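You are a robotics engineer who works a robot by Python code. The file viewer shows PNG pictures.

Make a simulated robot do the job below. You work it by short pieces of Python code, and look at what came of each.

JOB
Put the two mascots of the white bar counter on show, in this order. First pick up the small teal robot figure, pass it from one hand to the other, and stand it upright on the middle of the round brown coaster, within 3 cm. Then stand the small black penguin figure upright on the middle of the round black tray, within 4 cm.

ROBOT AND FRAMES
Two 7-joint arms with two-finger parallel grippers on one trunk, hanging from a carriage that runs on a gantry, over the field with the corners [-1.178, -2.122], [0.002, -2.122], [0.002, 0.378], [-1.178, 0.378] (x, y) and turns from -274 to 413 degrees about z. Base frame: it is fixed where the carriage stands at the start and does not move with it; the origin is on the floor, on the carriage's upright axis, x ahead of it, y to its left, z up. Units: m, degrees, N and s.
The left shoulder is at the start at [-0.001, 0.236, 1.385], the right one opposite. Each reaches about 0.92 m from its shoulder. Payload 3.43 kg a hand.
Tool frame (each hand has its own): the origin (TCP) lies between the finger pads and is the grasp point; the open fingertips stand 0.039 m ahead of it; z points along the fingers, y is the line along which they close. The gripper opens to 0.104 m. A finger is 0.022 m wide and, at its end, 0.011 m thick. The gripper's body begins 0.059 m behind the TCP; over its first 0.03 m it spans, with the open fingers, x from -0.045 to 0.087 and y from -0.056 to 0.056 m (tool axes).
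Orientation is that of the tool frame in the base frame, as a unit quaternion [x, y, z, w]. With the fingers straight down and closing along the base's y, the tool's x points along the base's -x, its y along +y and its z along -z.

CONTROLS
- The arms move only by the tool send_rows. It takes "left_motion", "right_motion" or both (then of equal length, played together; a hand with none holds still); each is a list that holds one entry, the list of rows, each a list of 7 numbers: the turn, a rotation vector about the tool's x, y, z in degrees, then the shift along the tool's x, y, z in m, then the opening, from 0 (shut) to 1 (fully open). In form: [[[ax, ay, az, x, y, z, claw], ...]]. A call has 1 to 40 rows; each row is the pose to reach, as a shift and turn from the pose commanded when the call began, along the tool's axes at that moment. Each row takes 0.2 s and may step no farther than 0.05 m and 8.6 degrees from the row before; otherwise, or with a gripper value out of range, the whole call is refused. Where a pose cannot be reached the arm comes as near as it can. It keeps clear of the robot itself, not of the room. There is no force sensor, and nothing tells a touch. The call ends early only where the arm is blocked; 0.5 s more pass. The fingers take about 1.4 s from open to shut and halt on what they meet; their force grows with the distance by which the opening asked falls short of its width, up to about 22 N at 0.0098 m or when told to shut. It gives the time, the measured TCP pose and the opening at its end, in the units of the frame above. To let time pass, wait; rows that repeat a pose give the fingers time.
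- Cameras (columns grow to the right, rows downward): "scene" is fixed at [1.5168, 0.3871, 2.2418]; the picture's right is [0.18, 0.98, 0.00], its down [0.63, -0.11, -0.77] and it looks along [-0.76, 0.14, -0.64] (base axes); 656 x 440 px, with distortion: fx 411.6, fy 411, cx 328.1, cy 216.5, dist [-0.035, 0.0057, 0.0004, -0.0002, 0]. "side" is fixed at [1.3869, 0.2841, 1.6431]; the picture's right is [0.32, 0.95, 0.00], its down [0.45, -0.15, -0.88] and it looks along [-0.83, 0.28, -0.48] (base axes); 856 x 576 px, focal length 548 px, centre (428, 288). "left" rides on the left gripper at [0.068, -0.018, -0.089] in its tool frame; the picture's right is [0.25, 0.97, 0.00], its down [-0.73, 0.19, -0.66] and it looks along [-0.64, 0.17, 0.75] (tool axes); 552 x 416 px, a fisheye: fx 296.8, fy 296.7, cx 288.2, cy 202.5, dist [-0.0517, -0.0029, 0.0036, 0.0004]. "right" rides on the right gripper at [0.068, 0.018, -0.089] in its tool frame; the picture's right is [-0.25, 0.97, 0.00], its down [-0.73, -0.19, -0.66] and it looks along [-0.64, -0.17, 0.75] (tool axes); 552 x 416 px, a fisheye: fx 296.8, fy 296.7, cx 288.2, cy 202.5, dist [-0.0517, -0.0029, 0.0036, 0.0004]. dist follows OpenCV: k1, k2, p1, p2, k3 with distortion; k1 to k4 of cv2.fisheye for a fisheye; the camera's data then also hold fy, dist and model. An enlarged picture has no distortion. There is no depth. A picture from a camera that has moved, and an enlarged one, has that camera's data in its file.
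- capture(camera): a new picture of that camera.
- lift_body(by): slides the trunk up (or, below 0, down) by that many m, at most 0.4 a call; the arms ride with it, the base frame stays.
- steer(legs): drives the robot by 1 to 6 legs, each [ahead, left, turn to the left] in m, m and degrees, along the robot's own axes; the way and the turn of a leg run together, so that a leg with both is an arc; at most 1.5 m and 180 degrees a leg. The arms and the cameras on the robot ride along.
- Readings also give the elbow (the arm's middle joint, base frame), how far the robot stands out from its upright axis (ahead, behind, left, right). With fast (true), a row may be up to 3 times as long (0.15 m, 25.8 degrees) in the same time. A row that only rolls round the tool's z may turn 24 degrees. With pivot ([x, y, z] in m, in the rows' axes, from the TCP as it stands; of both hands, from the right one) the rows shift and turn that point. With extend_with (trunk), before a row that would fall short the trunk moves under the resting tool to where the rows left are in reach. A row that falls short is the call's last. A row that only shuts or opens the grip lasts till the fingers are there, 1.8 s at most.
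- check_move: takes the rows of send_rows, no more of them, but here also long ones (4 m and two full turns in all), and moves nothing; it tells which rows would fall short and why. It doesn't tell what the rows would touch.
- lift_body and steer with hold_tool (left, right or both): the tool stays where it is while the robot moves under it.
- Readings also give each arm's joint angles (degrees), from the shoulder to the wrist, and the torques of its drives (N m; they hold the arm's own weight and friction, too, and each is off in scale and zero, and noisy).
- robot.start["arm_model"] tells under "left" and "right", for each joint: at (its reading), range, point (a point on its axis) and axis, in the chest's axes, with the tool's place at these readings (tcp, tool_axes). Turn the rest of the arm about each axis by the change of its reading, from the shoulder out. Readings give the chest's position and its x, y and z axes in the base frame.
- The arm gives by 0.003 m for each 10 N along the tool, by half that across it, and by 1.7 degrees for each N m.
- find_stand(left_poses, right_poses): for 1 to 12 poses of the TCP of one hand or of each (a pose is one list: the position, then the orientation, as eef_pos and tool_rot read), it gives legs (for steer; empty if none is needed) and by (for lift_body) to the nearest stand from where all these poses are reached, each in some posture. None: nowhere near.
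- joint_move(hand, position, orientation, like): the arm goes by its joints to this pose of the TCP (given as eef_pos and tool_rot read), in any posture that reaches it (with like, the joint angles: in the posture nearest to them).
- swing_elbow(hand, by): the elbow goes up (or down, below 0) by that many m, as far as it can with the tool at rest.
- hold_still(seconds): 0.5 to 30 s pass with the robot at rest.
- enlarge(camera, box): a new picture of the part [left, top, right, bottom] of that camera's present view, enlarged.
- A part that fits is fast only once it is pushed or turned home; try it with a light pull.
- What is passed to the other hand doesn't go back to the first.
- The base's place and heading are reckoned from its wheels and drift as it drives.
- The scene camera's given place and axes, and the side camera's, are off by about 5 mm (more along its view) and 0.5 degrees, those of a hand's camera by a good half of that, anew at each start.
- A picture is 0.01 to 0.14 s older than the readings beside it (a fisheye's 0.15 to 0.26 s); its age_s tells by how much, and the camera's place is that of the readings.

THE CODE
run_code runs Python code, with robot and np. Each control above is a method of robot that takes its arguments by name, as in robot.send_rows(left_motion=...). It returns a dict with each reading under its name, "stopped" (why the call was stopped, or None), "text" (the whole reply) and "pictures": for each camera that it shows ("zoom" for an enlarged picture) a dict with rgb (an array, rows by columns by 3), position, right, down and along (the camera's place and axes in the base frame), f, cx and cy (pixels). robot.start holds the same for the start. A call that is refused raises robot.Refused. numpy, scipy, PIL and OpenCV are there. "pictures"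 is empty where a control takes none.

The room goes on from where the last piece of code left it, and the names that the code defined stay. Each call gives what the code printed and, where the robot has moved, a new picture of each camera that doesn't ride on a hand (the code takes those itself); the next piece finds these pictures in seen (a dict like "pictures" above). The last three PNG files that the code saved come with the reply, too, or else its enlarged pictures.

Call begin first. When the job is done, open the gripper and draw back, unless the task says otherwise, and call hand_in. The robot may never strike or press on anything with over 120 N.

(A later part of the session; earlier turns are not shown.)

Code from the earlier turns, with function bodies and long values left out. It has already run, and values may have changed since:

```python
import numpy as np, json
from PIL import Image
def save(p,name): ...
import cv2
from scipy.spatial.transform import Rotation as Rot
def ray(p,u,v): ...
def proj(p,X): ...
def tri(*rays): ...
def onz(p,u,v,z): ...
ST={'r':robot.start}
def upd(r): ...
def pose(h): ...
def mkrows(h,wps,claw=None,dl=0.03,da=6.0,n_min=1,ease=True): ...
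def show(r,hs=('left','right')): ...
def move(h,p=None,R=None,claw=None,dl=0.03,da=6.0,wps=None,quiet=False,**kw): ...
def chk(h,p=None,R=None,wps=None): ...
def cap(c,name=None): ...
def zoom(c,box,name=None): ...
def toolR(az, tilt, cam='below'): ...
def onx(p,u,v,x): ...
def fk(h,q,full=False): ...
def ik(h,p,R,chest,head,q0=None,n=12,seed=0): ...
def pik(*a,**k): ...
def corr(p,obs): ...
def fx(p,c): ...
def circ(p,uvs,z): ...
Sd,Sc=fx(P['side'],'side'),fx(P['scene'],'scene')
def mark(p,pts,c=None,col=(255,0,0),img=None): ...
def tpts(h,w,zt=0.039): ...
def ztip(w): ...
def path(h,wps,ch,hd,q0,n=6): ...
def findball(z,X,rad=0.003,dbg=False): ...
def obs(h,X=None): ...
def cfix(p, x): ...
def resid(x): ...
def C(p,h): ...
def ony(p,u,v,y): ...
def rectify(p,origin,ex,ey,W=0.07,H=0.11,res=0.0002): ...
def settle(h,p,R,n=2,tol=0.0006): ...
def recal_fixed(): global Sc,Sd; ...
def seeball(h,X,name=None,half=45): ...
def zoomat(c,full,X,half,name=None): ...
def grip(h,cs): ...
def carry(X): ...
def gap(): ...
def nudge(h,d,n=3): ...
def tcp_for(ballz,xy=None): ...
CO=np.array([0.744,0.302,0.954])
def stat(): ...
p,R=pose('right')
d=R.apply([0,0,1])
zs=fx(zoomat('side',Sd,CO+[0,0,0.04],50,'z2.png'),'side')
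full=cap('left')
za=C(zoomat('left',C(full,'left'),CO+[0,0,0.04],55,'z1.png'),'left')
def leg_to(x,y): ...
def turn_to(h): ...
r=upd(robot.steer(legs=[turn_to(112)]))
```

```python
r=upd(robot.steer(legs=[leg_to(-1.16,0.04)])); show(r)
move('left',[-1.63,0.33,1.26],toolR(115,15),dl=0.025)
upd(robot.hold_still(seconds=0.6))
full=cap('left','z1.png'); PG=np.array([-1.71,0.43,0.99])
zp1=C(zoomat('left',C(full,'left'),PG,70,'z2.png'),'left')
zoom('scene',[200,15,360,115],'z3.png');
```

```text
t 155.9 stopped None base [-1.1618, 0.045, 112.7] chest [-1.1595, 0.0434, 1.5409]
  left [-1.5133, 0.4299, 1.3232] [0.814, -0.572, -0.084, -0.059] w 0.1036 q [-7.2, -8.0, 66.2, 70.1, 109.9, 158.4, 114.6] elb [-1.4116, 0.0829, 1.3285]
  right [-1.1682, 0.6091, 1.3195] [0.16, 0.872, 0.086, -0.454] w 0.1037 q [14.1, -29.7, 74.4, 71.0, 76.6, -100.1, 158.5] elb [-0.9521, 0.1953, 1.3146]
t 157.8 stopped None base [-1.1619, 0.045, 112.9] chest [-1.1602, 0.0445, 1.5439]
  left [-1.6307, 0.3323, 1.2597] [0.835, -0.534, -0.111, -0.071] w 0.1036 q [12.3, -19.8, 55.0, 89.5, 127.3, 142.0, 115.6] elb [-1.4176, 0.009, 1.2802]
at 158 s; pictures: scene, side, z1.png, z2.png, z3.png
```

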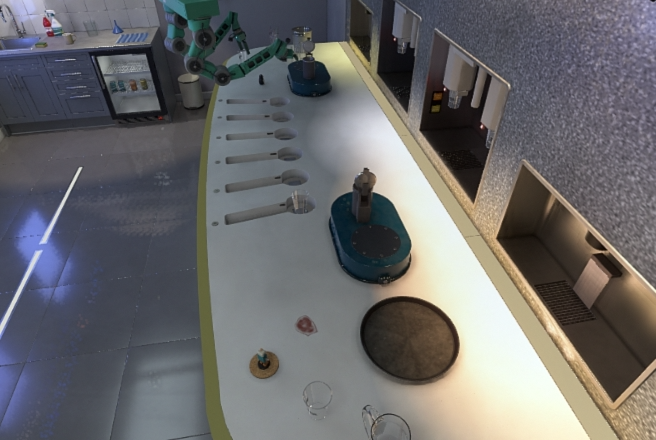

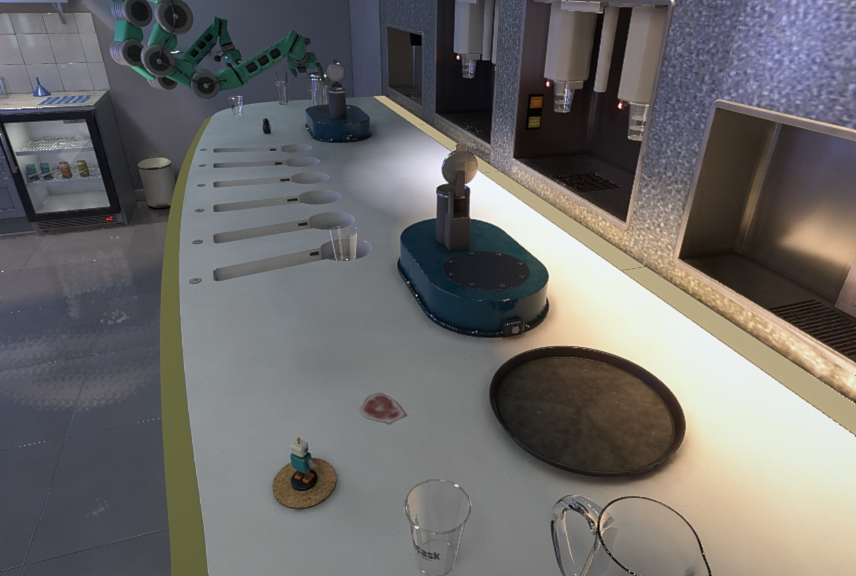

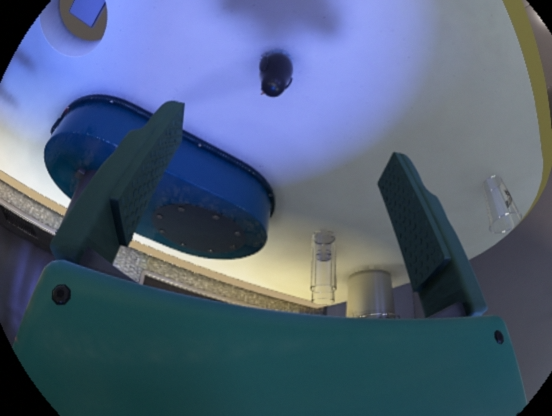

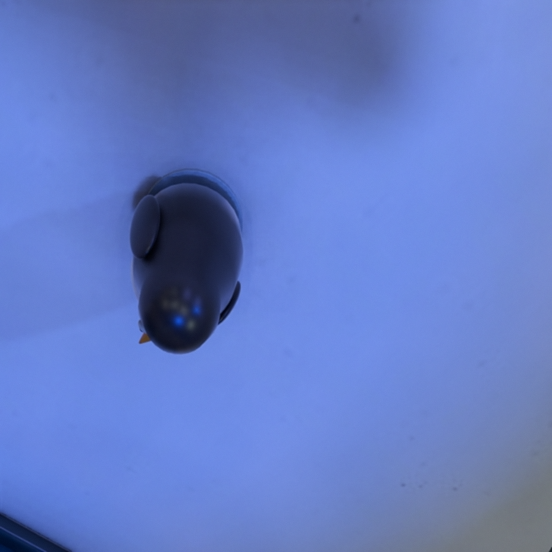

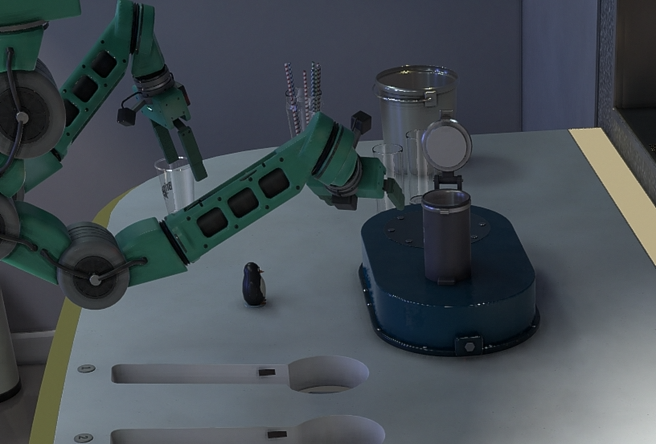

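```python
print(onz(zp1,178,315,1.02), onz(zp1,190,220,0.95))
PG=np.r_[onz(zp1,178,315,1.02)[:2],0.99]
move('left',PG+[0.0,0.02,0.16],toolR(90,3),dl=0.025,da=5); upd(robot.hold_still(seconds=0.6))
full=cap('left'); zp2=C(zoomat('left',C(full,'left'),PG,55,'z1.png'),'left')
move('left',PG+[0.0,-0.075,0.10],toolR(90,30),dl=0.02,da=5); upd(robot.hold_still(seconds=0.6))
full=cap('left'); zp3=C(zoomat('left',C(full,'left'),PG,75,'z2.png'),'left')
move('left',PG+[0.075,-0.02,0.11],toolR(160,28),dl=0.02,da=5); upd(robot.hold_still(seconds=0.6))
full=cap('left'); zp4=C(zoomat('left',C(full,'left'),PG,75,'z3.png'),'left')
```

```text
[-1.6718  0.4353  1.02  ] [-1.6716  0.4377  0.95  ]
t 160.3 stopped None base [-1.1619, 0.045, 112.9] chest [-1.1601, 0.0443, 1.5439]
  left [-1.6688, 0.4556, 1.1499] [0.707, -0.706, -0.018, -0.02] w 0.1036 q [8.1, 16.5, 34.7, 51.5, 138.0, 124.8, 105.8] elb [-1.4777, 0.1202, 1.3192]
t 163.1 stopped None base [-1.1619, 0.045, 112.9] chest [-1.1606, 0.0444, 1.5195]
  left [-1.675, 0.3727, 1.0989] [0.69, -0.689, -0.156, -0.157] w 0.1036 q [19.4, -8.6, 30.4, 84.6, 163.7, 105.2, 106.8] elb [-1.4223, 0.0029, 1.2257]
t 166.6 stopped None base [-1.1619, 0.045, 112.9] chest [-1.1607, 0.0446, 1.5197]
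  left [-1.6193, 0.4041, 1.1008] [0.911, -0.337, -0.222, -0.081] w 0.1036 q [0.6, -5.7, 16.7, 97.4, 137.1, 100.6, 173.7] elb [-1.3968, 0.0016, 1.208]
at 167 s; pictures: scene, side, z1.png, z2.png, z3.png
```

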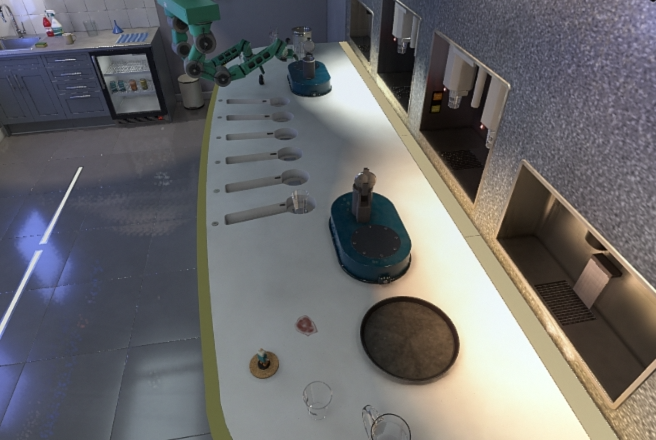

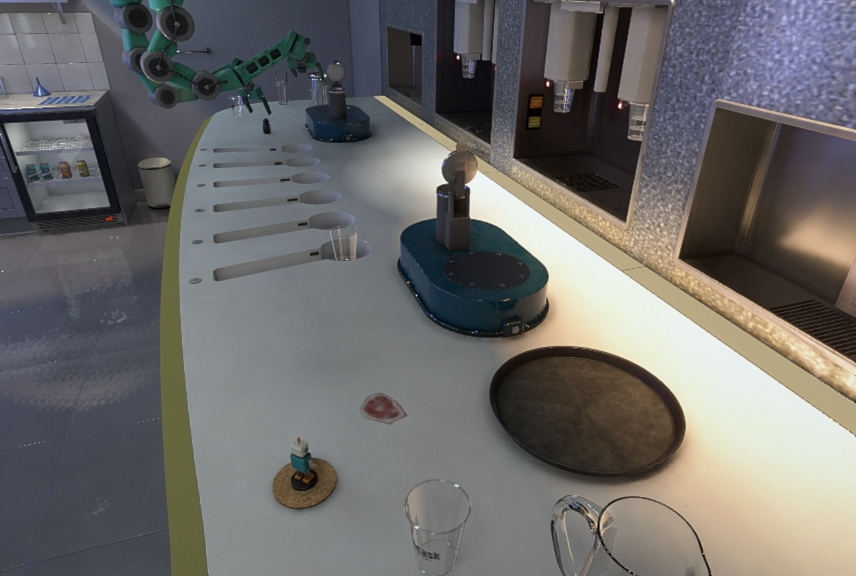

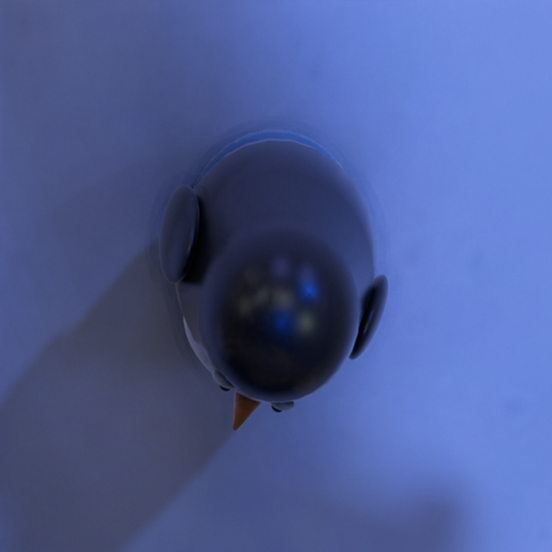

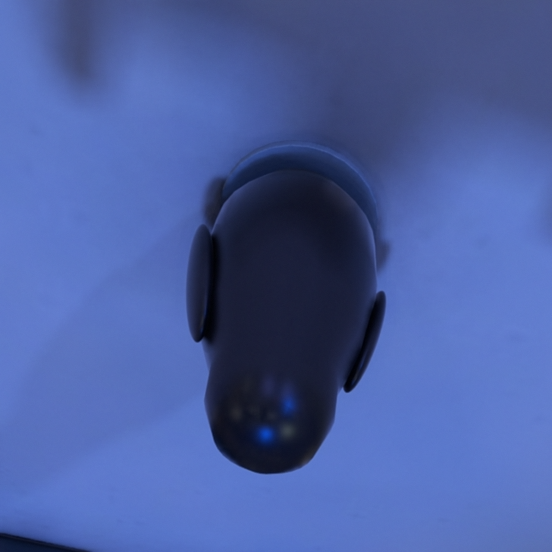

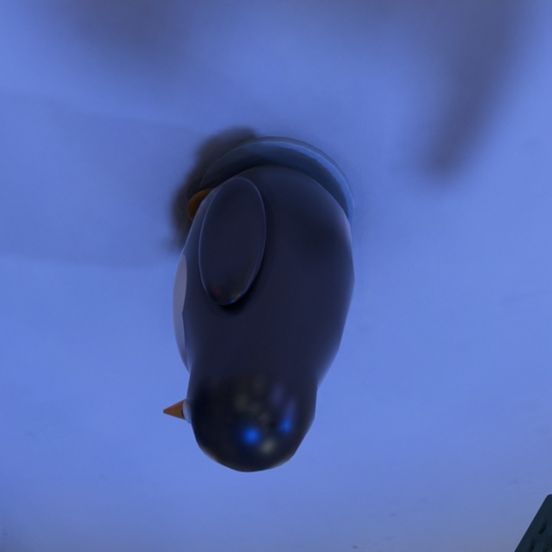

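```python
beak=tri(ray(zp1,138,344),ray(zp2,234,431),ray(zp4,163,411)); print('beak',beak)
hd=tri(ray(zp1,178,315),ray(zp2,280,320),ray(zp3,269,410),ray(zp4,251,408)); print('head',hd)
w1=tri(ray(zp1,145,227),ray(zp2,180,233),ray(zp3,200,283),ray(zp4,233,241)); print('wing+x',w1)
w2=tri(ray(zp2,367,316),ray(zp3,363,341)); print('wing-x',w2)
print('facing',np.degrees(np.arctan2(*(beak[0]-hd[0])[[1,0]])), 'wing axis',np.degrees(np.arctan2(*(w1[0]-w2[0])[[1,0]])),np.linalg.norm(w1[0]-w2[0]),(w1[0]+w2[0])/2)
print('outer wings',onz(zp2,160,240,w1[0][2]),onz(zp2,386,300,w1[0][2]))
for zz in (0.949,0.952):
  print('disc',circ(zp3,[(223,190),(250,154),(300,143),(350,165),(380,215)],zz),circ(zp4,[(203,175),(235,147),(280,138),(325,158),(353,205)],zz))
print('head r',np.linalg.norm(hd[0]-zp2['position'])*79/zp2['f'])
```

```text
beak (array([-1.6706,  0.4604,  1.0118]), [0.0006047949844685993, 0.0009173816550373743, 0.000329797348492384])
head (array([-1.6731,  0.4369,  1.0157]), [0.0008086439508493766, 0.0011555355933773352, 0.00033388000285110547, 0.0005089976801974763])
wing+x (array([-1.6514,  0.4342,  0.9857]), [0.00031282394646245116, 0.0009739526971251607, 0.00044296141414825976, 0.0005530674403272943])
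wing-x (array([-1.6941,  0.4375,  0.9873]), [0.00048592380251926174, 0.00048592380251909385])
facing 83.76808247161773 wing axis -4.486423466163894 0.042897799904031614 [-1.6728  0.4358  0.9865]
outer wings [-1.6483  0.4358  0.9857] [-1.6978  0.4339  0.9857]
disc (array([-1.6733,  0.44  ]), np.float64(0.021443900007079676), np.float64(0.0004017054559467721)) (array([-1.6743,  0.4388]), np.float64(0.021104384019085844), np.float64(0.0002998987430295995))
disc (array([-1.673 ,  0.4375]), np.float64(0.02111778842303452), np.float64(0.00039559645517302927)) (array([-1.6721,  0.4375]), np.float64(0.020779614578286823), np.float64(0.0002952836853985716))
head r 0.017319910366544122
at 167 s; pictures: none, as the robot has not moved
```

```python
WC=np.array([-1.673,0.4361,0.986]); RPg=toolR(85,12); dP=RPg.apply([0,0,1]); GP=WC-0.012*dP
chk('left',wps=[(GP-0.13*dP,RPg),(GP,RPg)])
move('left',GP-0.13*dP,RPg,claw=0.8,dl=0.02,da=5)
move('left',GP-0.085*dP,RPg,dl=0.01); upd(robot.hold_still(seconds=0.6)); print(pose('left')[0]-(GP-0.085*dP))
full=cap('left'); zq=C(zoomat('left',C(full,'left'),WC,120),'left')
Image.fromarray(mark(zq,[beak[0],hd[0],w1[0],w2[0]]+tpts('left',0.083,ztip(0.083)))).save('z1.png')
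zoom('side',[217,75,317,145],'z2.png');
```

```text
every row is in reach
t 170.0 stopped None base [-1.1619, 0.045, 112.9] chest [-1.1608, 0.0447, 1.5197]
  left [-1.6757, 0.4063, 1.1256] [-0.671, 0.734, 0.07, 0.075] w 0.0837 q [13.7, 8.5, 23.1, 78.1, 143.8, 125.5, 96.5] elb [-1.4598, 0.0648, 1.2389]
t 171.7 stopped None base [-1.1619, 0.045, 112.9] chest [-1.1607, 0.0445, 1.5197]
  left [-1.6741, 0.4152, 1.0787] [-0.672, 0.733, 0.071, 0.077] w 0.0837 q [13.0, 10.4, 18.4, 74.6, 149.4, 115.5, 102.2] elb [-1.4559, 0.0638, 1.235]
[ 0.0007 -0.0008 -0.0021]
at 172 s; pictures: scene, side, z1.png, z2.png
```

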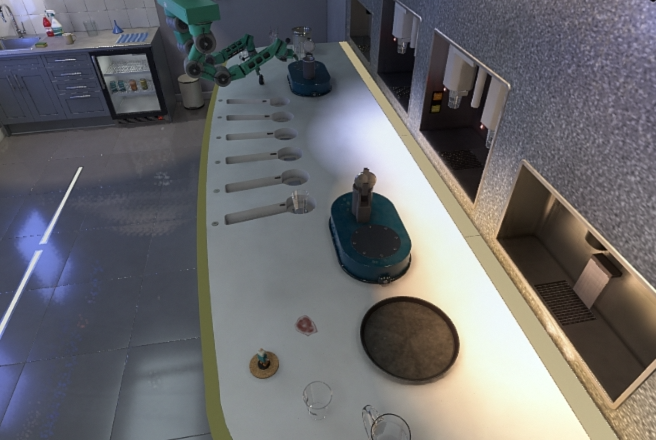

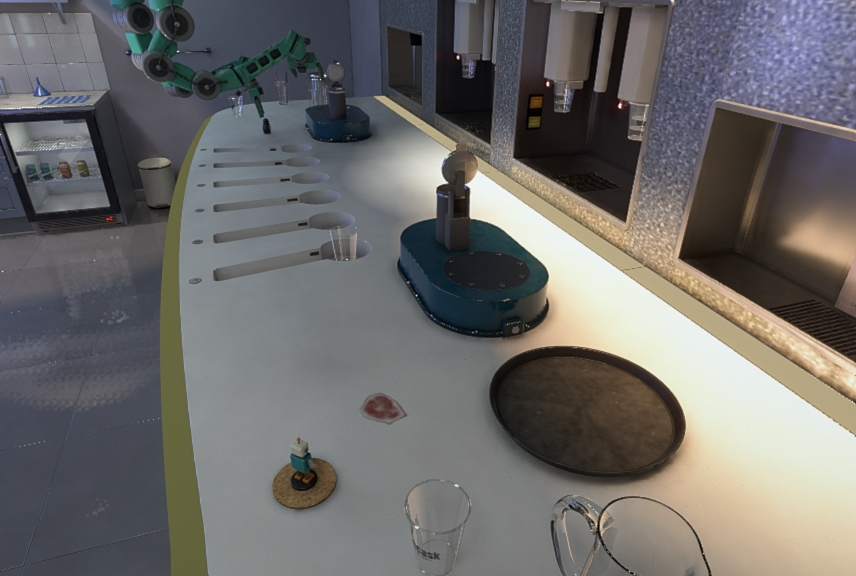

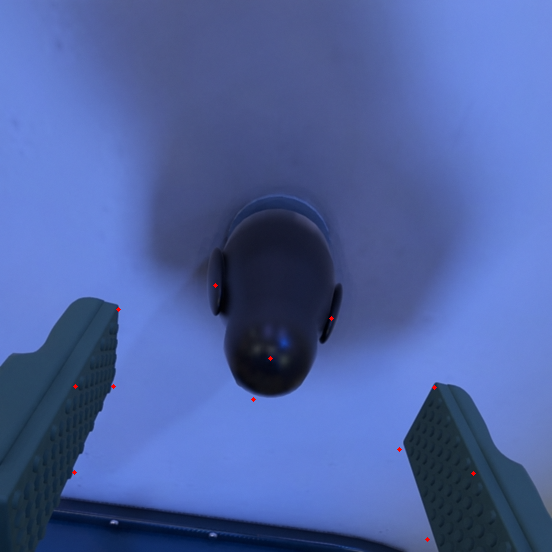

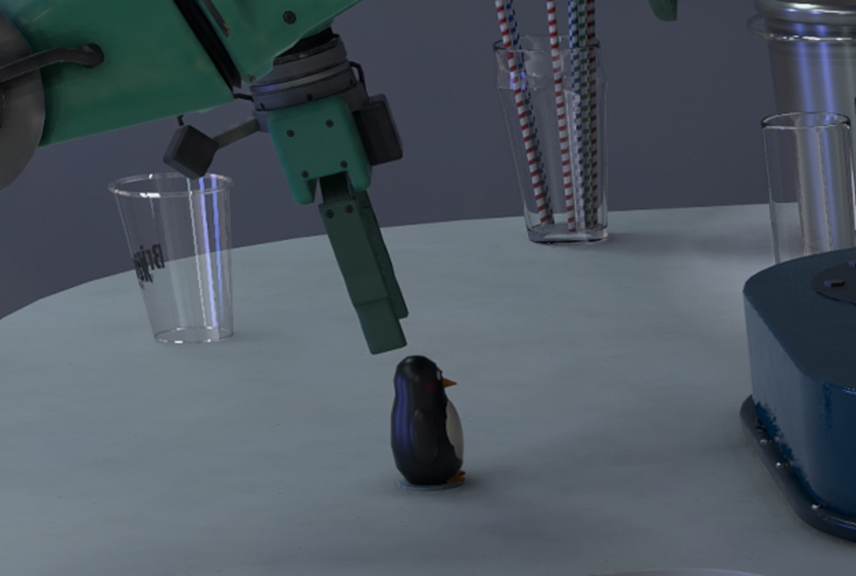

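```python
move('left',GP,RPg,dl=0.008); upd(robot.hold_still(seconds=0.6)); print(pose('left')[0]-GP)
full=cap('left'); zq=C(zoomat('left',C(full,'left'),WC+[0,0,0.01],150),'left')
Image.fromarray(mark(zq,[beak[0],hd[0],w1[0],w2[0]]+tpts('left',0.083,ztip(0.083)))).save('z1.png')
zoom('side',[227,90,307,145],'z2.png');
p,R=pose('left'); print(R.inv().apply(WC-p))
```

```text
t 175.2 stopped None base [-1.1619, 0.045, 112.9] chest [-1.1607, 0.0445, 1.5197]
  left [-1.673, 0.4331, 0.9991] [-0.673, 0.732, 0.071, 0.077] w 0.0837 q [11.7, 16.4, 10.7, 64.3, 157.5, 98.5, 110.2] elb [-1.4615, 0.0774, 1.2385]
[ 0.0001 -0.0006  0.0014]
[-0.0003  0.0001  0.0135]
at 176 s; pictures: scene, side, z1.png, z2.png
```

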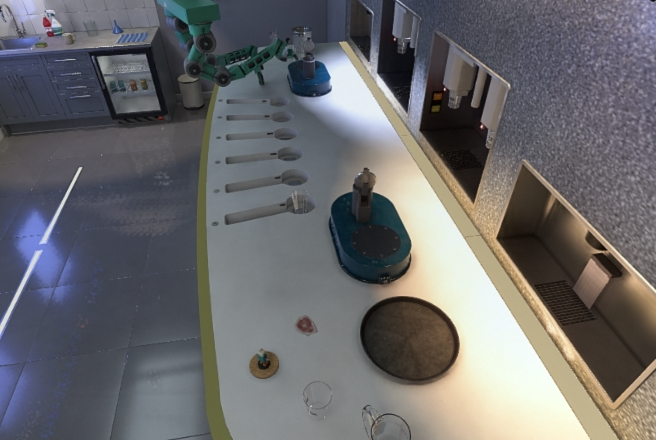

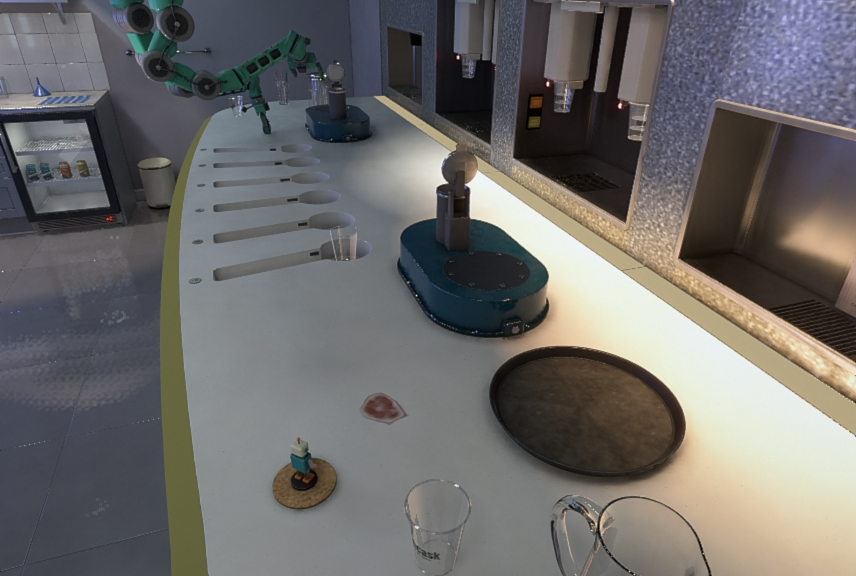

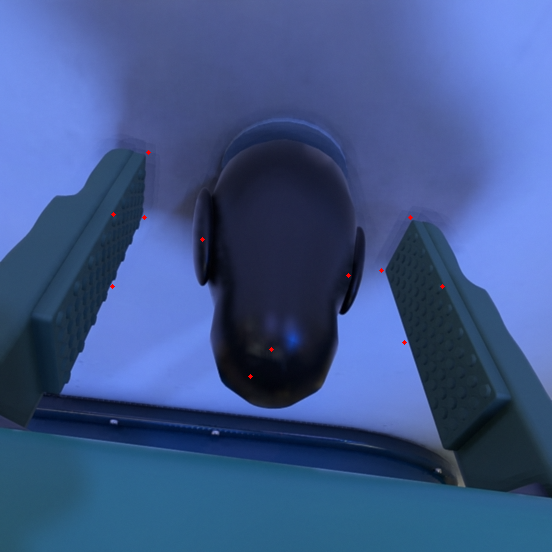

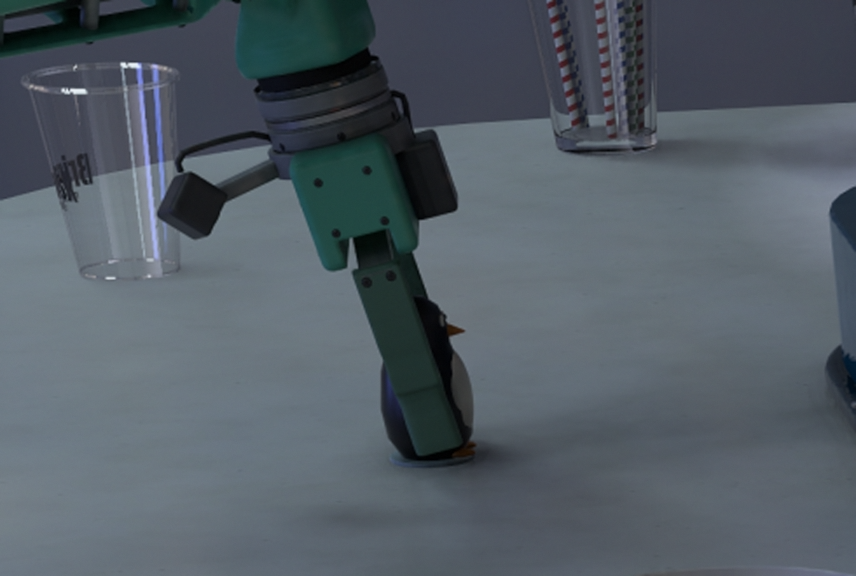

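```python
grip('left',[0.7,0.62,0.56,0.51,0.47,0.43,0.39,0.35,0.3,0.3])
pP0,RP0=pose('left')
full=cap('left'); zg0=C(zoom('left',[138,30,438,330]),'left')
move('left',pP0+[0,0,0.03],None,dl=0.005); upd(robot.hold_still(seconds=0.8)); show(ST['r'],('left',))
zg1=C(zoom('left',[138,30,438,330]),'left')
Image.fromarray(np.hstack([zg0['rgb'],zg1['rgb']])).save('z1.png')
zoom('side',[227,85,307,140],'z2.png');
```

```text
t 179.1 stopped None base [-1.1619, 0.045, 112.9] chest [-1.1607, 0.0445, 1.5197]
  left [-1.6731, 0.433, 0.999] [-0.674, 0.731, 0.072, 0.077] w 0.051 q [11.7, 16.4, 10.7, 64.3, 157.5, 98.4, 110.2] elb [-1.4651, 0.0778, 1.235]
t 180.8 stopped None base [-1.1619, 0.045, 112.9] chest [-1.1606, 0.0445, 1.5197]
  left [-1.6734, 0.4351, 1.0284] [-0.672, 0.733, 0.071, 0.076] w 0.051 q [11.7, 15.0, 13.3, 67.2, 154.8, 104.2, 108.1] elb [-1.461, 0.0762, 1.2388]
t 181.6 stopped None base [-1.1619, 0.045, 112.9] chest [-1.1606, 0.0445, 1.5197]
  left [-1.6734, 0.4351, 1.0284] [-0.672, 0.733, 0.071, 0.076] w 0.051 q [11.7, 15.1, 13.3, 67.2, 154.9, 104.2, 108.1] elb [-1.462, 0.0786, 1.2385]
at 182 s; pictures: scene, side, z1.png, z2.png
```

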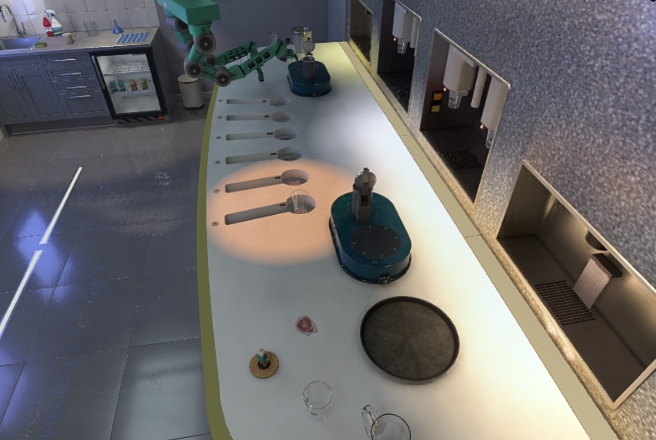

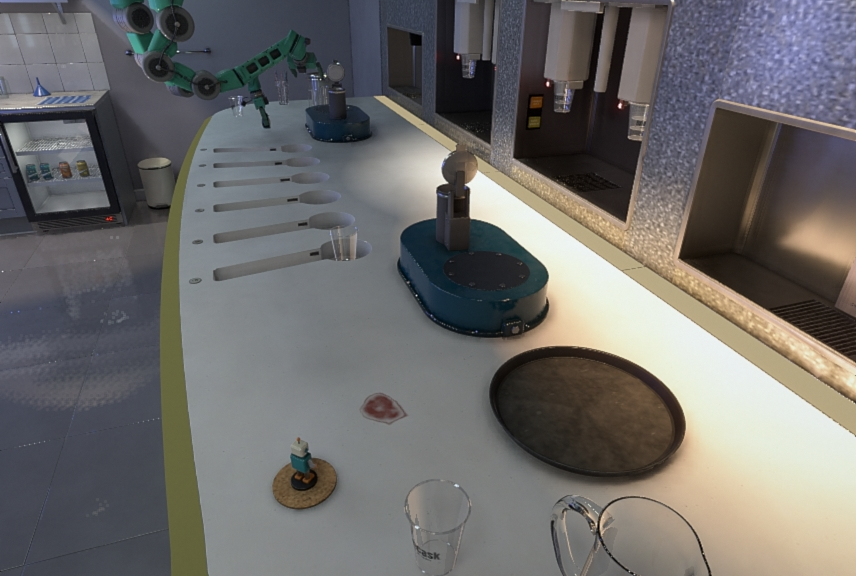

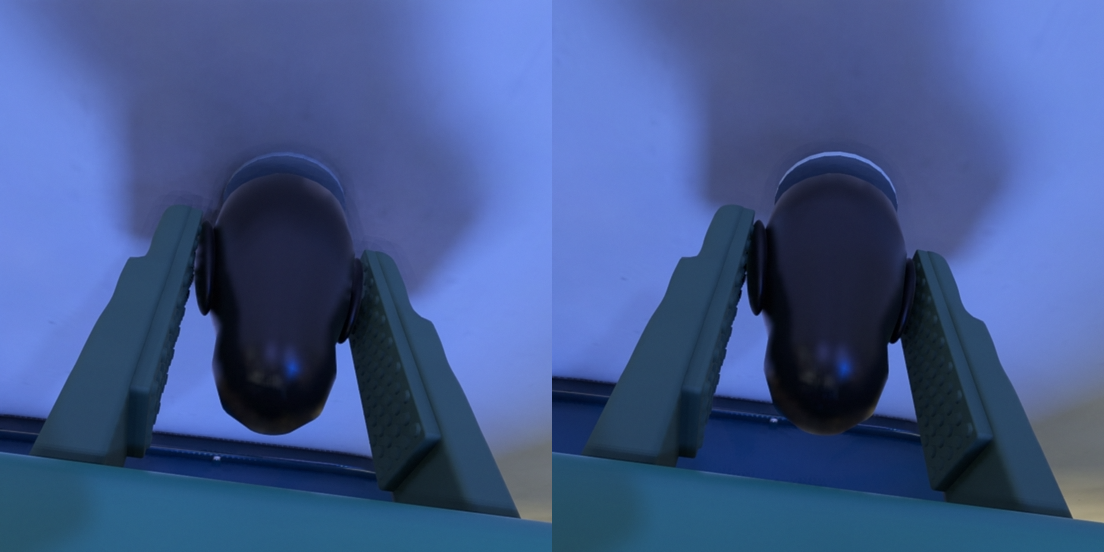

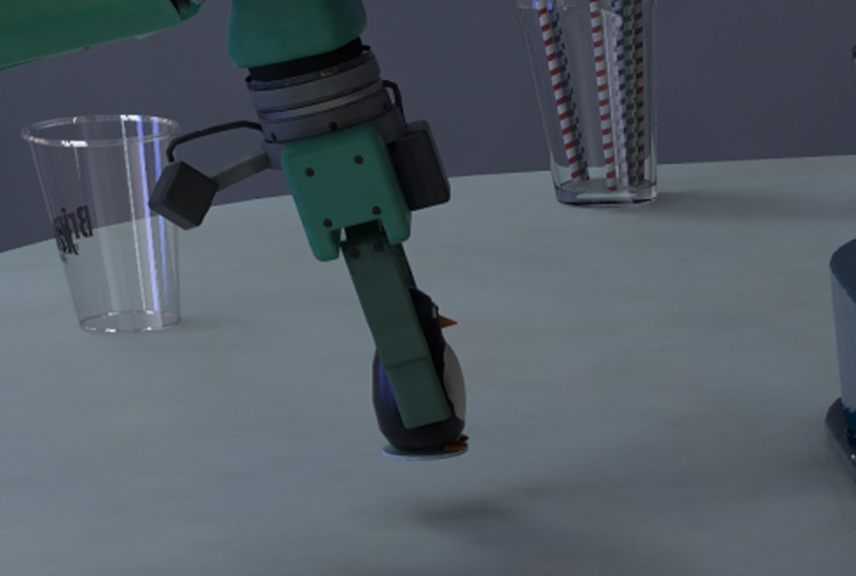

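```python
PB=RP0.inv().apply(np.array([-1.673,0.4365,0.949])-pP0); print(PB)
move('left',pP0+[0,0,0.12],None,dl=0.015)
move('left',[-1.60,0.40,1.22],Rot.from_euler('z',20,degrees=True)*RP0,dl=0.015,da=3)
r=upd(robot.steer(legs=[leg_to(-1.12,-0.05)])); show(r)
r=upd(robot.steer(legs=[turn_to(55)])); show(r)
zg2=C(zoom('left',[138,30,438,330]),'left'); Image.fromarray(np.hstack([zg0['rgb'],zg2['rgb']])).save('z1.png')
```

```text
[0.0071 0.0001 0.0496]
t 183.5 stopped None base [-1.1619, 0.045, 112.9] chest [-1.1606, 0.0445, 1.5197]
  left [-1.6734, 0.4318, 1.119] [-0.672, 0.733, 0.071, 0.076] w 0.051 q [11.8, 12.6, 21.3, 73.8, 145.7, 121.8, 100.4] elb [-1.4635, 0.0808, 1.252]
t 185.7 stopped None base [-1.1619, 0.045, 112.9] chest [-1.1607, 0.0445, 1.5197]
  left [-1.5995, 0.3978, 1.2201] [0.791, -0.603, -0.083, -0.067] w 0.051 q [5.0, -0.5, 35.4, 89.5, 123.2, 147.7, 109.3] elb [-1.4361, 0.0619, 1.2476]
t 187.1 stopped None base [-1.1179, -0.0527, 113.0] chest [-1.1175, -0.0512, 1.5206]
  left [-1.5609, 0.3038, 1.2199] [0.791, -0.602, -0.083, -0.067] w 0.051 q [5.0, -0.3, 35.4, 89.3, 123.3, 147.6, 109.4] elb [-1.3933, -0.0335, 1.2485]
  right [-1.1287, 0.515, 1.3183] [0.16, 0.872, 0.085, -0.454] w 0.1037 q [14.1, -32.5, 82.7, 66.0, 76.8, -100.7, 159.2] elb [-0.908, 0.1007, 1.31]
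t 189.8 stopped None base [-1.121, -0.0524, 56.1] chest [-1.1174, -0.051, 1.5206]
  left [-1.062, 0.5112, 1.2196] [-0.41, 0.906, 0.041, 0.098] w 0.051 q [5.0, -0.3, 35.4, 89.3, 123.2, 147.6, 109.3] elb [-1.2525, 0.191, 1.2466]
  right [-0.6486, 0.2658, 1.3194] [0.556, 0.69, 0.292, -0.359] w 0.1037 q [14.1, -32.5, 82.7, 66.0, 76.9, -100.6, 159.1] elb [-0.8779, -0.1436, 1.3107]
at 190 s; pictures: scene, side, z1.png
```

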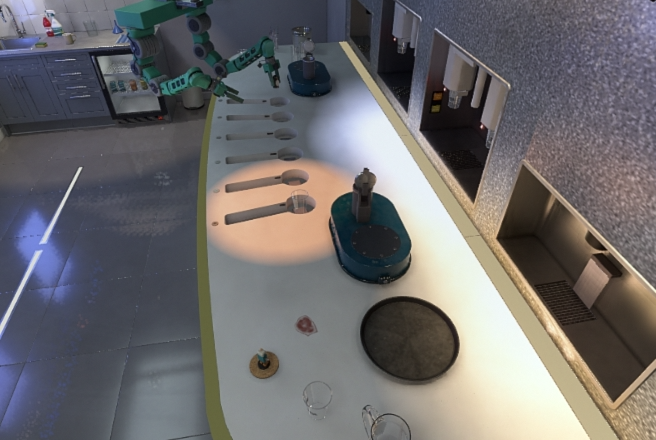

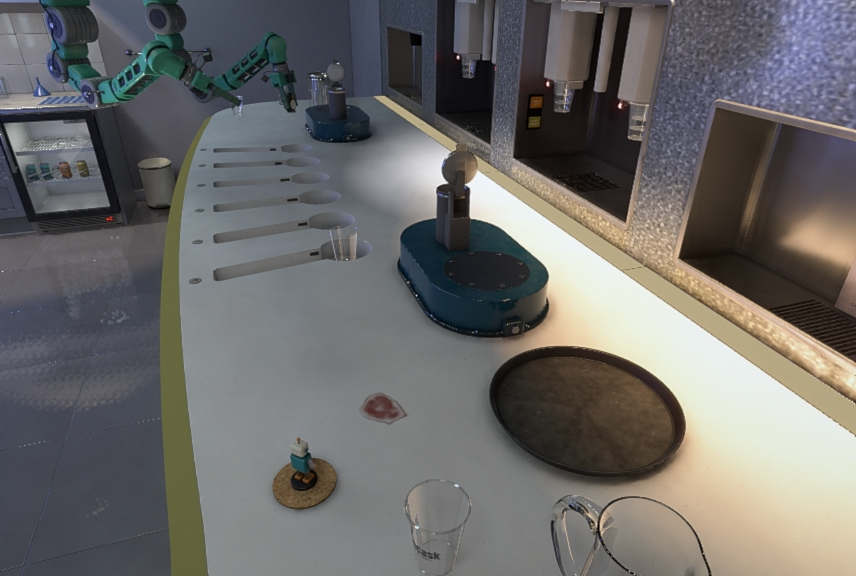

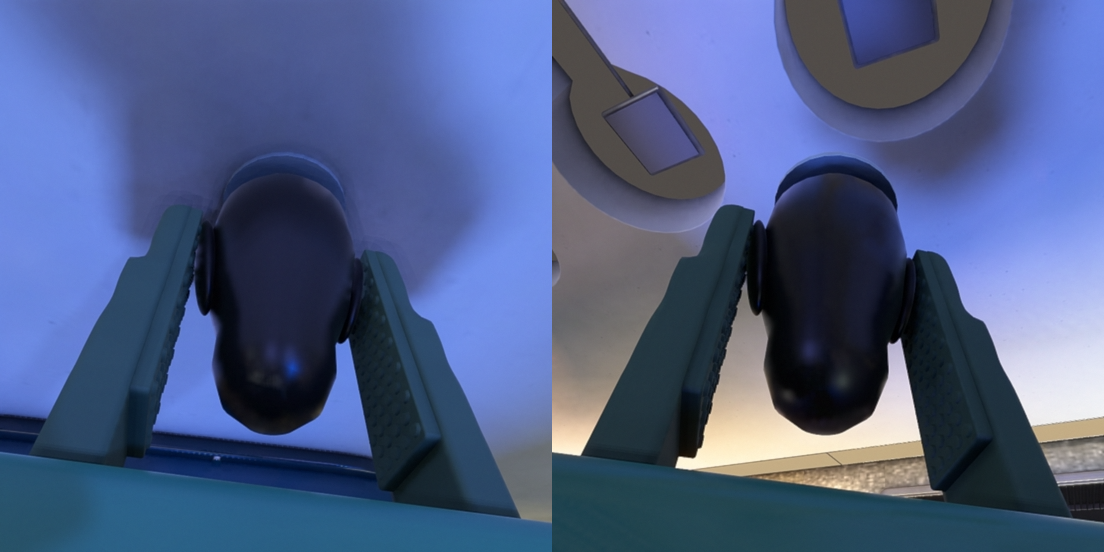

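```python
r=upd(robot.steer(legs=[turn_to(15)])); show(r,())
r=upd(robot.steer(legs=[leg_to(-0.12,0.03)])); show(r)
r=upd(robot.steer(legs=[turn_to(-8)])); show(r)
zg2=C(zoom('left',[138,30,438,330]),'left'); Image.fromarray(np.hstack([zg0['rgb'],zg2['rgb']])).save('z1.png')
p,R=pose('left'); z=zoomat('side',Sd,p,70); Image.fromarray(mark(z,[p+R.apply(PB)]+tpts('left',0.051,ztip(0.051)),'side')).save('z2.png')
```

```text
t 192.0 stopped None base [-1.1165, -0.0481, 14.7] chest [-1.1176, -0.0511, 1.5206]
t 197.2 stopped None base [-0.1286, 0.0248, 14.9] chest [-0.1259, 0.0253, 1.5201]
  left [0.2862, 0.413, 1.2196] [-0.066, 0.992, 0.005, 0.106] w 0.051 q [5.0, -0.3, 35.3, 89.4, 123.3, 147.6, 109.4] elb [-0.071, 0.2973, 1.2475]
  right [0.4359, -0.0439, 1.3195] [0.763, 0.452, 0.398, -0.233] w 0.1037 q [14.1, -32.5, 82.7, 66.0, 76.8, -100.7, 159.2] elb [-0.0047, -0.2016, 1.3082]
t 198.9 stopped None base [-0.127, 0.0232, -8.2] chest [-0.1259, 0.0253, 1.5201]
  left [0.4063, 0.2205, 1.2196] [0.134, 0.985, -0.017, 0.105] w 0.051 q [5.0, -0.3, 35.3, 89.4, 123.3, 147.6, 109.4] elb [0.0305, 0.252, 1.2496]
  right [0.3636, -0.2597, 1.3179] [0.838, 0.29, 0.438, -0.149] w 0.1037 q [14.1, -32.5, 82.7, 66.0, 76.8, -100.7, 159.2] elb [-0.1024, -0.2322, 1.3103]
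at 199 s; pictures: scene, side, z1.png, z2.png
```

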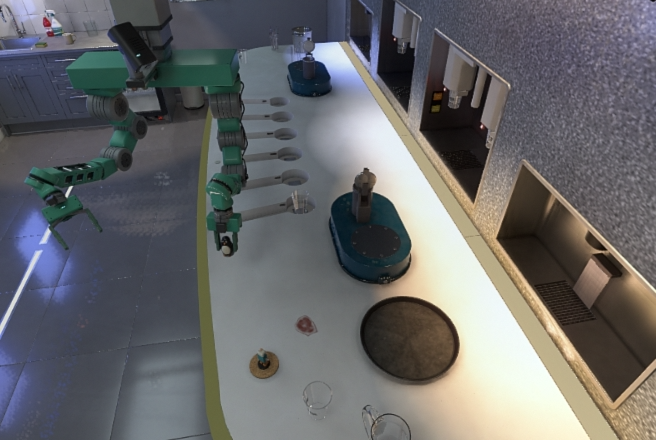

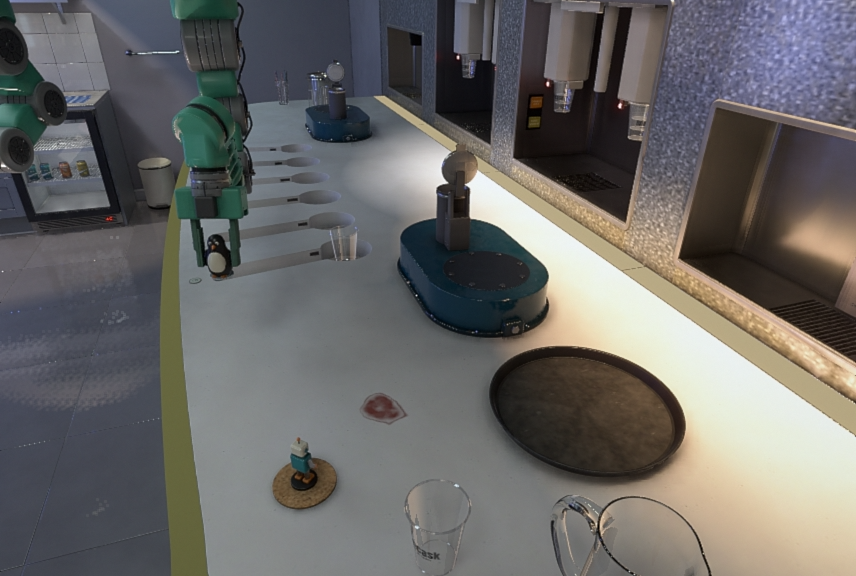

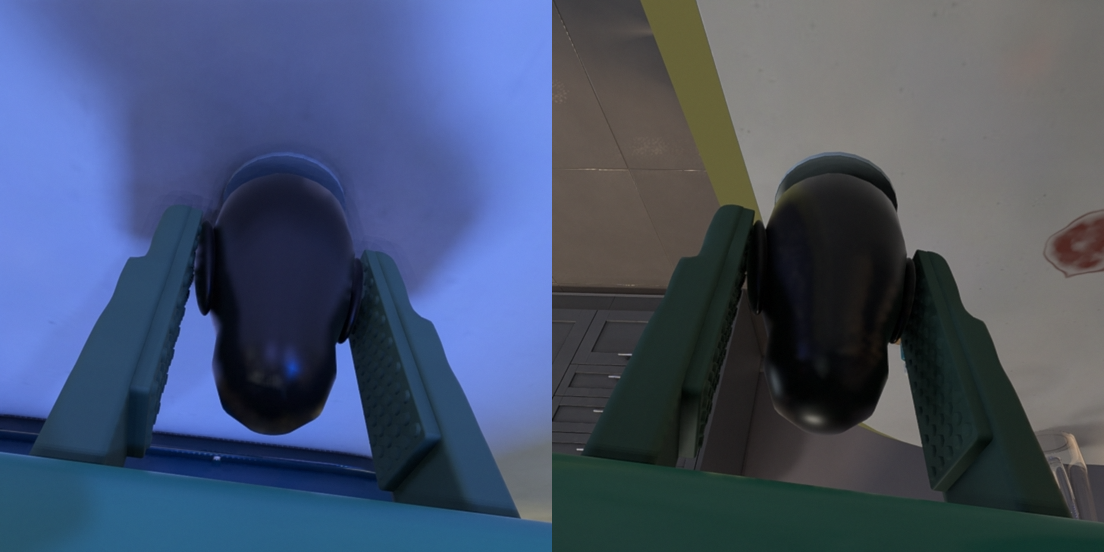

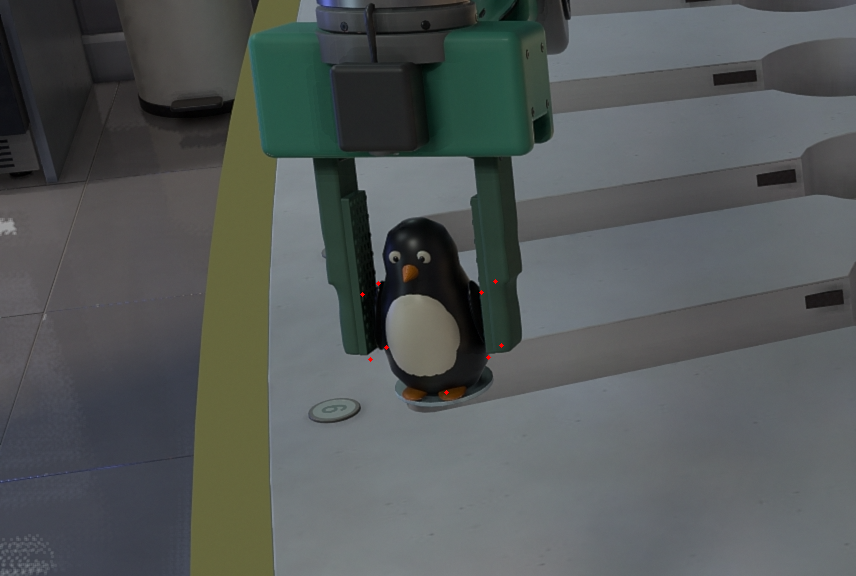

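```python
r=upd(robot.steer(legs=[leg_to(-0.02,0.35)])); show(r,('left',))
r=upd(robot.steer(legs=[turn_to(-40)])); show(r)
ztr=fx(zoom('scene',[345,285,475,390],'z1.png'),'scene')
ztr2=fx(zoom('side',[475,335,700,486],'z2.png'),'side')
def Rpen(az): return Rot.from_euler('z',az-85,degrees=True)*RP0
TR=np.array([0.731,0.821])
chk('left',wps=[([0.60,0.55,1.20],Rpen(-5)),([TR[0],TR[1],1.15],Rpen(15)),([TR[0],TR[1],1.0],Rpen(15))])
```

```text
t 201.4 stopped None base [-0.0192, 0.3575, -8.0] chest [-0.0173, 0.3556, 1.5196]
  left [0.5119, 0.5501, 1.2198] [0.135, 0.985, -0.017, 0.105] w 0.051 q [5.0, -0.3, 35.3, 89.4, 123.3, 147.6, 109.4] elb [0.1396, 0.5819, 1.2487]
t 203.2 stopped None base [-0.0185, 0.356, -40.4] chest [-0.0174, 0.3555, 1.5196]
  left [0.534, 0.2393, 1.2202] [0.401, 0.91, -0.045, 0.096] w 0.051 q [5.0, -0.3, 35.4, 89.3, 123.2, 147.6, 109.3] elb [0.2298, 0.464, 1.2492]
  right [0.2455, -0.1425, 1.3183] [0.885, 0.048, 0.462, -0.023] w 0.1037 q [14.2, -32.5, 82.7, 66.0, 76.9, -100.6, 159.1] elb [-0.1338, 0.1287, 1.3094]
every row is in reach
at 203 s; pictures: scene, side, z1.png, z2.png
```

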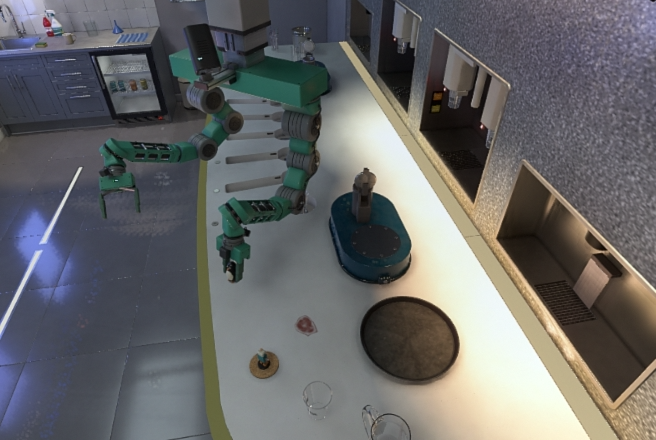

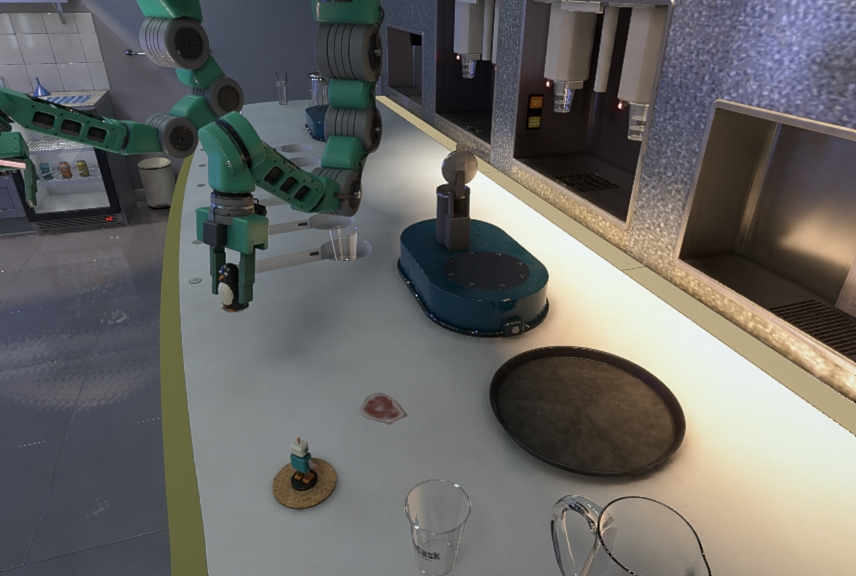

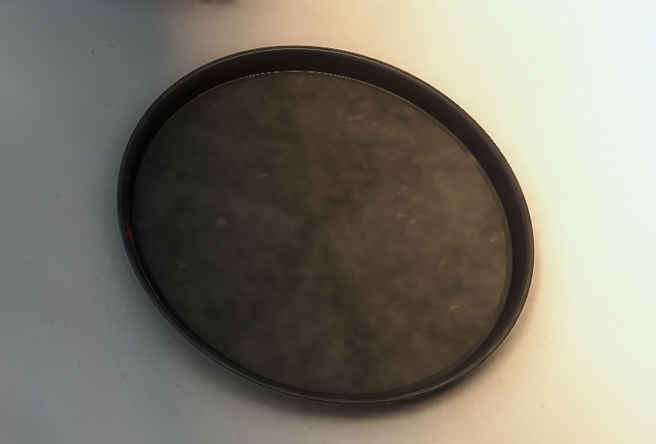

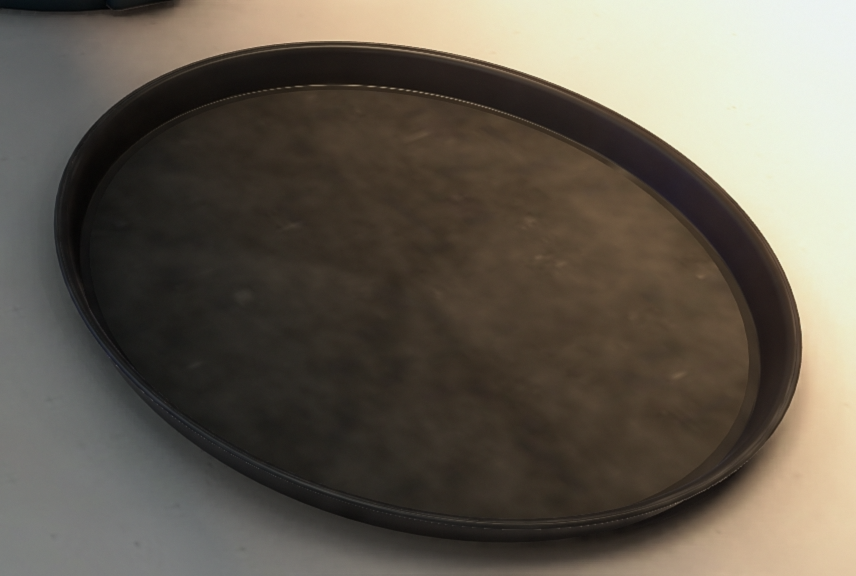

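```python
rimA=[(117,205),(290,45),(535,262),(360,400),(160,95),(460,112),(170,322),(490,352)]
rimB=[(54,225),(335,41),(802,355),(545,529),(130,95),(640,130),(210,438),(750,455)]
for z in (0.965,0.97,0.975,0.98): print(z,circ(ztr,rimA,z),circ(ztr2,rimB,z))
move('left',[0.60,0.55,1.20],Rpen(-5),dl=0.02,da=3)
move('left',[0.715,0.815,1.17],Rpen(15),dl=0.018,da=3)
upd(robot.hold_still(seconds=0.7))
fullT=C(cap('left'),'left')
ring=[np.r_[TR+0.177*np.array([np.cos(a),np.sin(a)]),0.972] for a in np.linspace(0,2*np.pi,36)]
im=mark(fullT,ring); Image.fromarray(cv2.resize(im,None,fx=2,fy=2,interpolation=cv2.INTER_CUBIC)).save('z1.png')
```

```text
0.965 (array([0.7271, 0.8242]), np.float64(0.17628461569758438), np.float64(0.0032436555352146623)) (array([0.7277, 0.8241]), np.float64(0.17658711845432165), np.float64(0.0022122618623040824))
0.97 (array([0.7302, 0.8225]), np.float64(0.17559427807345446), np.float64(0.0032309532500657823)) (array([0.7326, 0.8201]), np.float64(0.17528504561510655), np.float64(0.002195949652730872))
0.975 (array([0.7333, 0.8208]), np.float64(0.17490394044933188), np.float64(0.0032182509649245628)) (array([0.7375, 0.8161]), np.float64(0.17398297277589367), np.float64(0.00217963744315966))
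0.98 (array([0.7364, 0.819 ]), np.float64(0.17421360282519796), np.float64(0.003205548679773018)) (array([0.7423, 0.8122]), np.float64(0.17268089993667785), np.float64(0.0021633252335861997))
t 206.8 stopped None base [-0.0185, 0.356, -40.4] chest [-0.0174, 0.3555, 1.5196]
  left [0.6014, 0.5502, 1.2011] [0.042, 0.994, 0.001, 0.105] w 0.051 q [42.5, -5.9, 32.6, 97.2, 122.2, 146.4, 114.6] elb [0.2241, 0.5434, 1.2324]
t 210.7 stopped None base [-0.0185, 0.356, -40.4] chest [-0.0173, 0.3555, 1.5196]
  left [0.713, 0.8151, 1.1661] [-0.132, 0.986, 0.01, 0.103] w 0.051 q [66.9, 32.6, 13.6, 61.4, 142.8, 118.3, 129.3] elb [0.341, 0.637, 1.3004]
at 211 s; pictures: scene, side, z1.png
```

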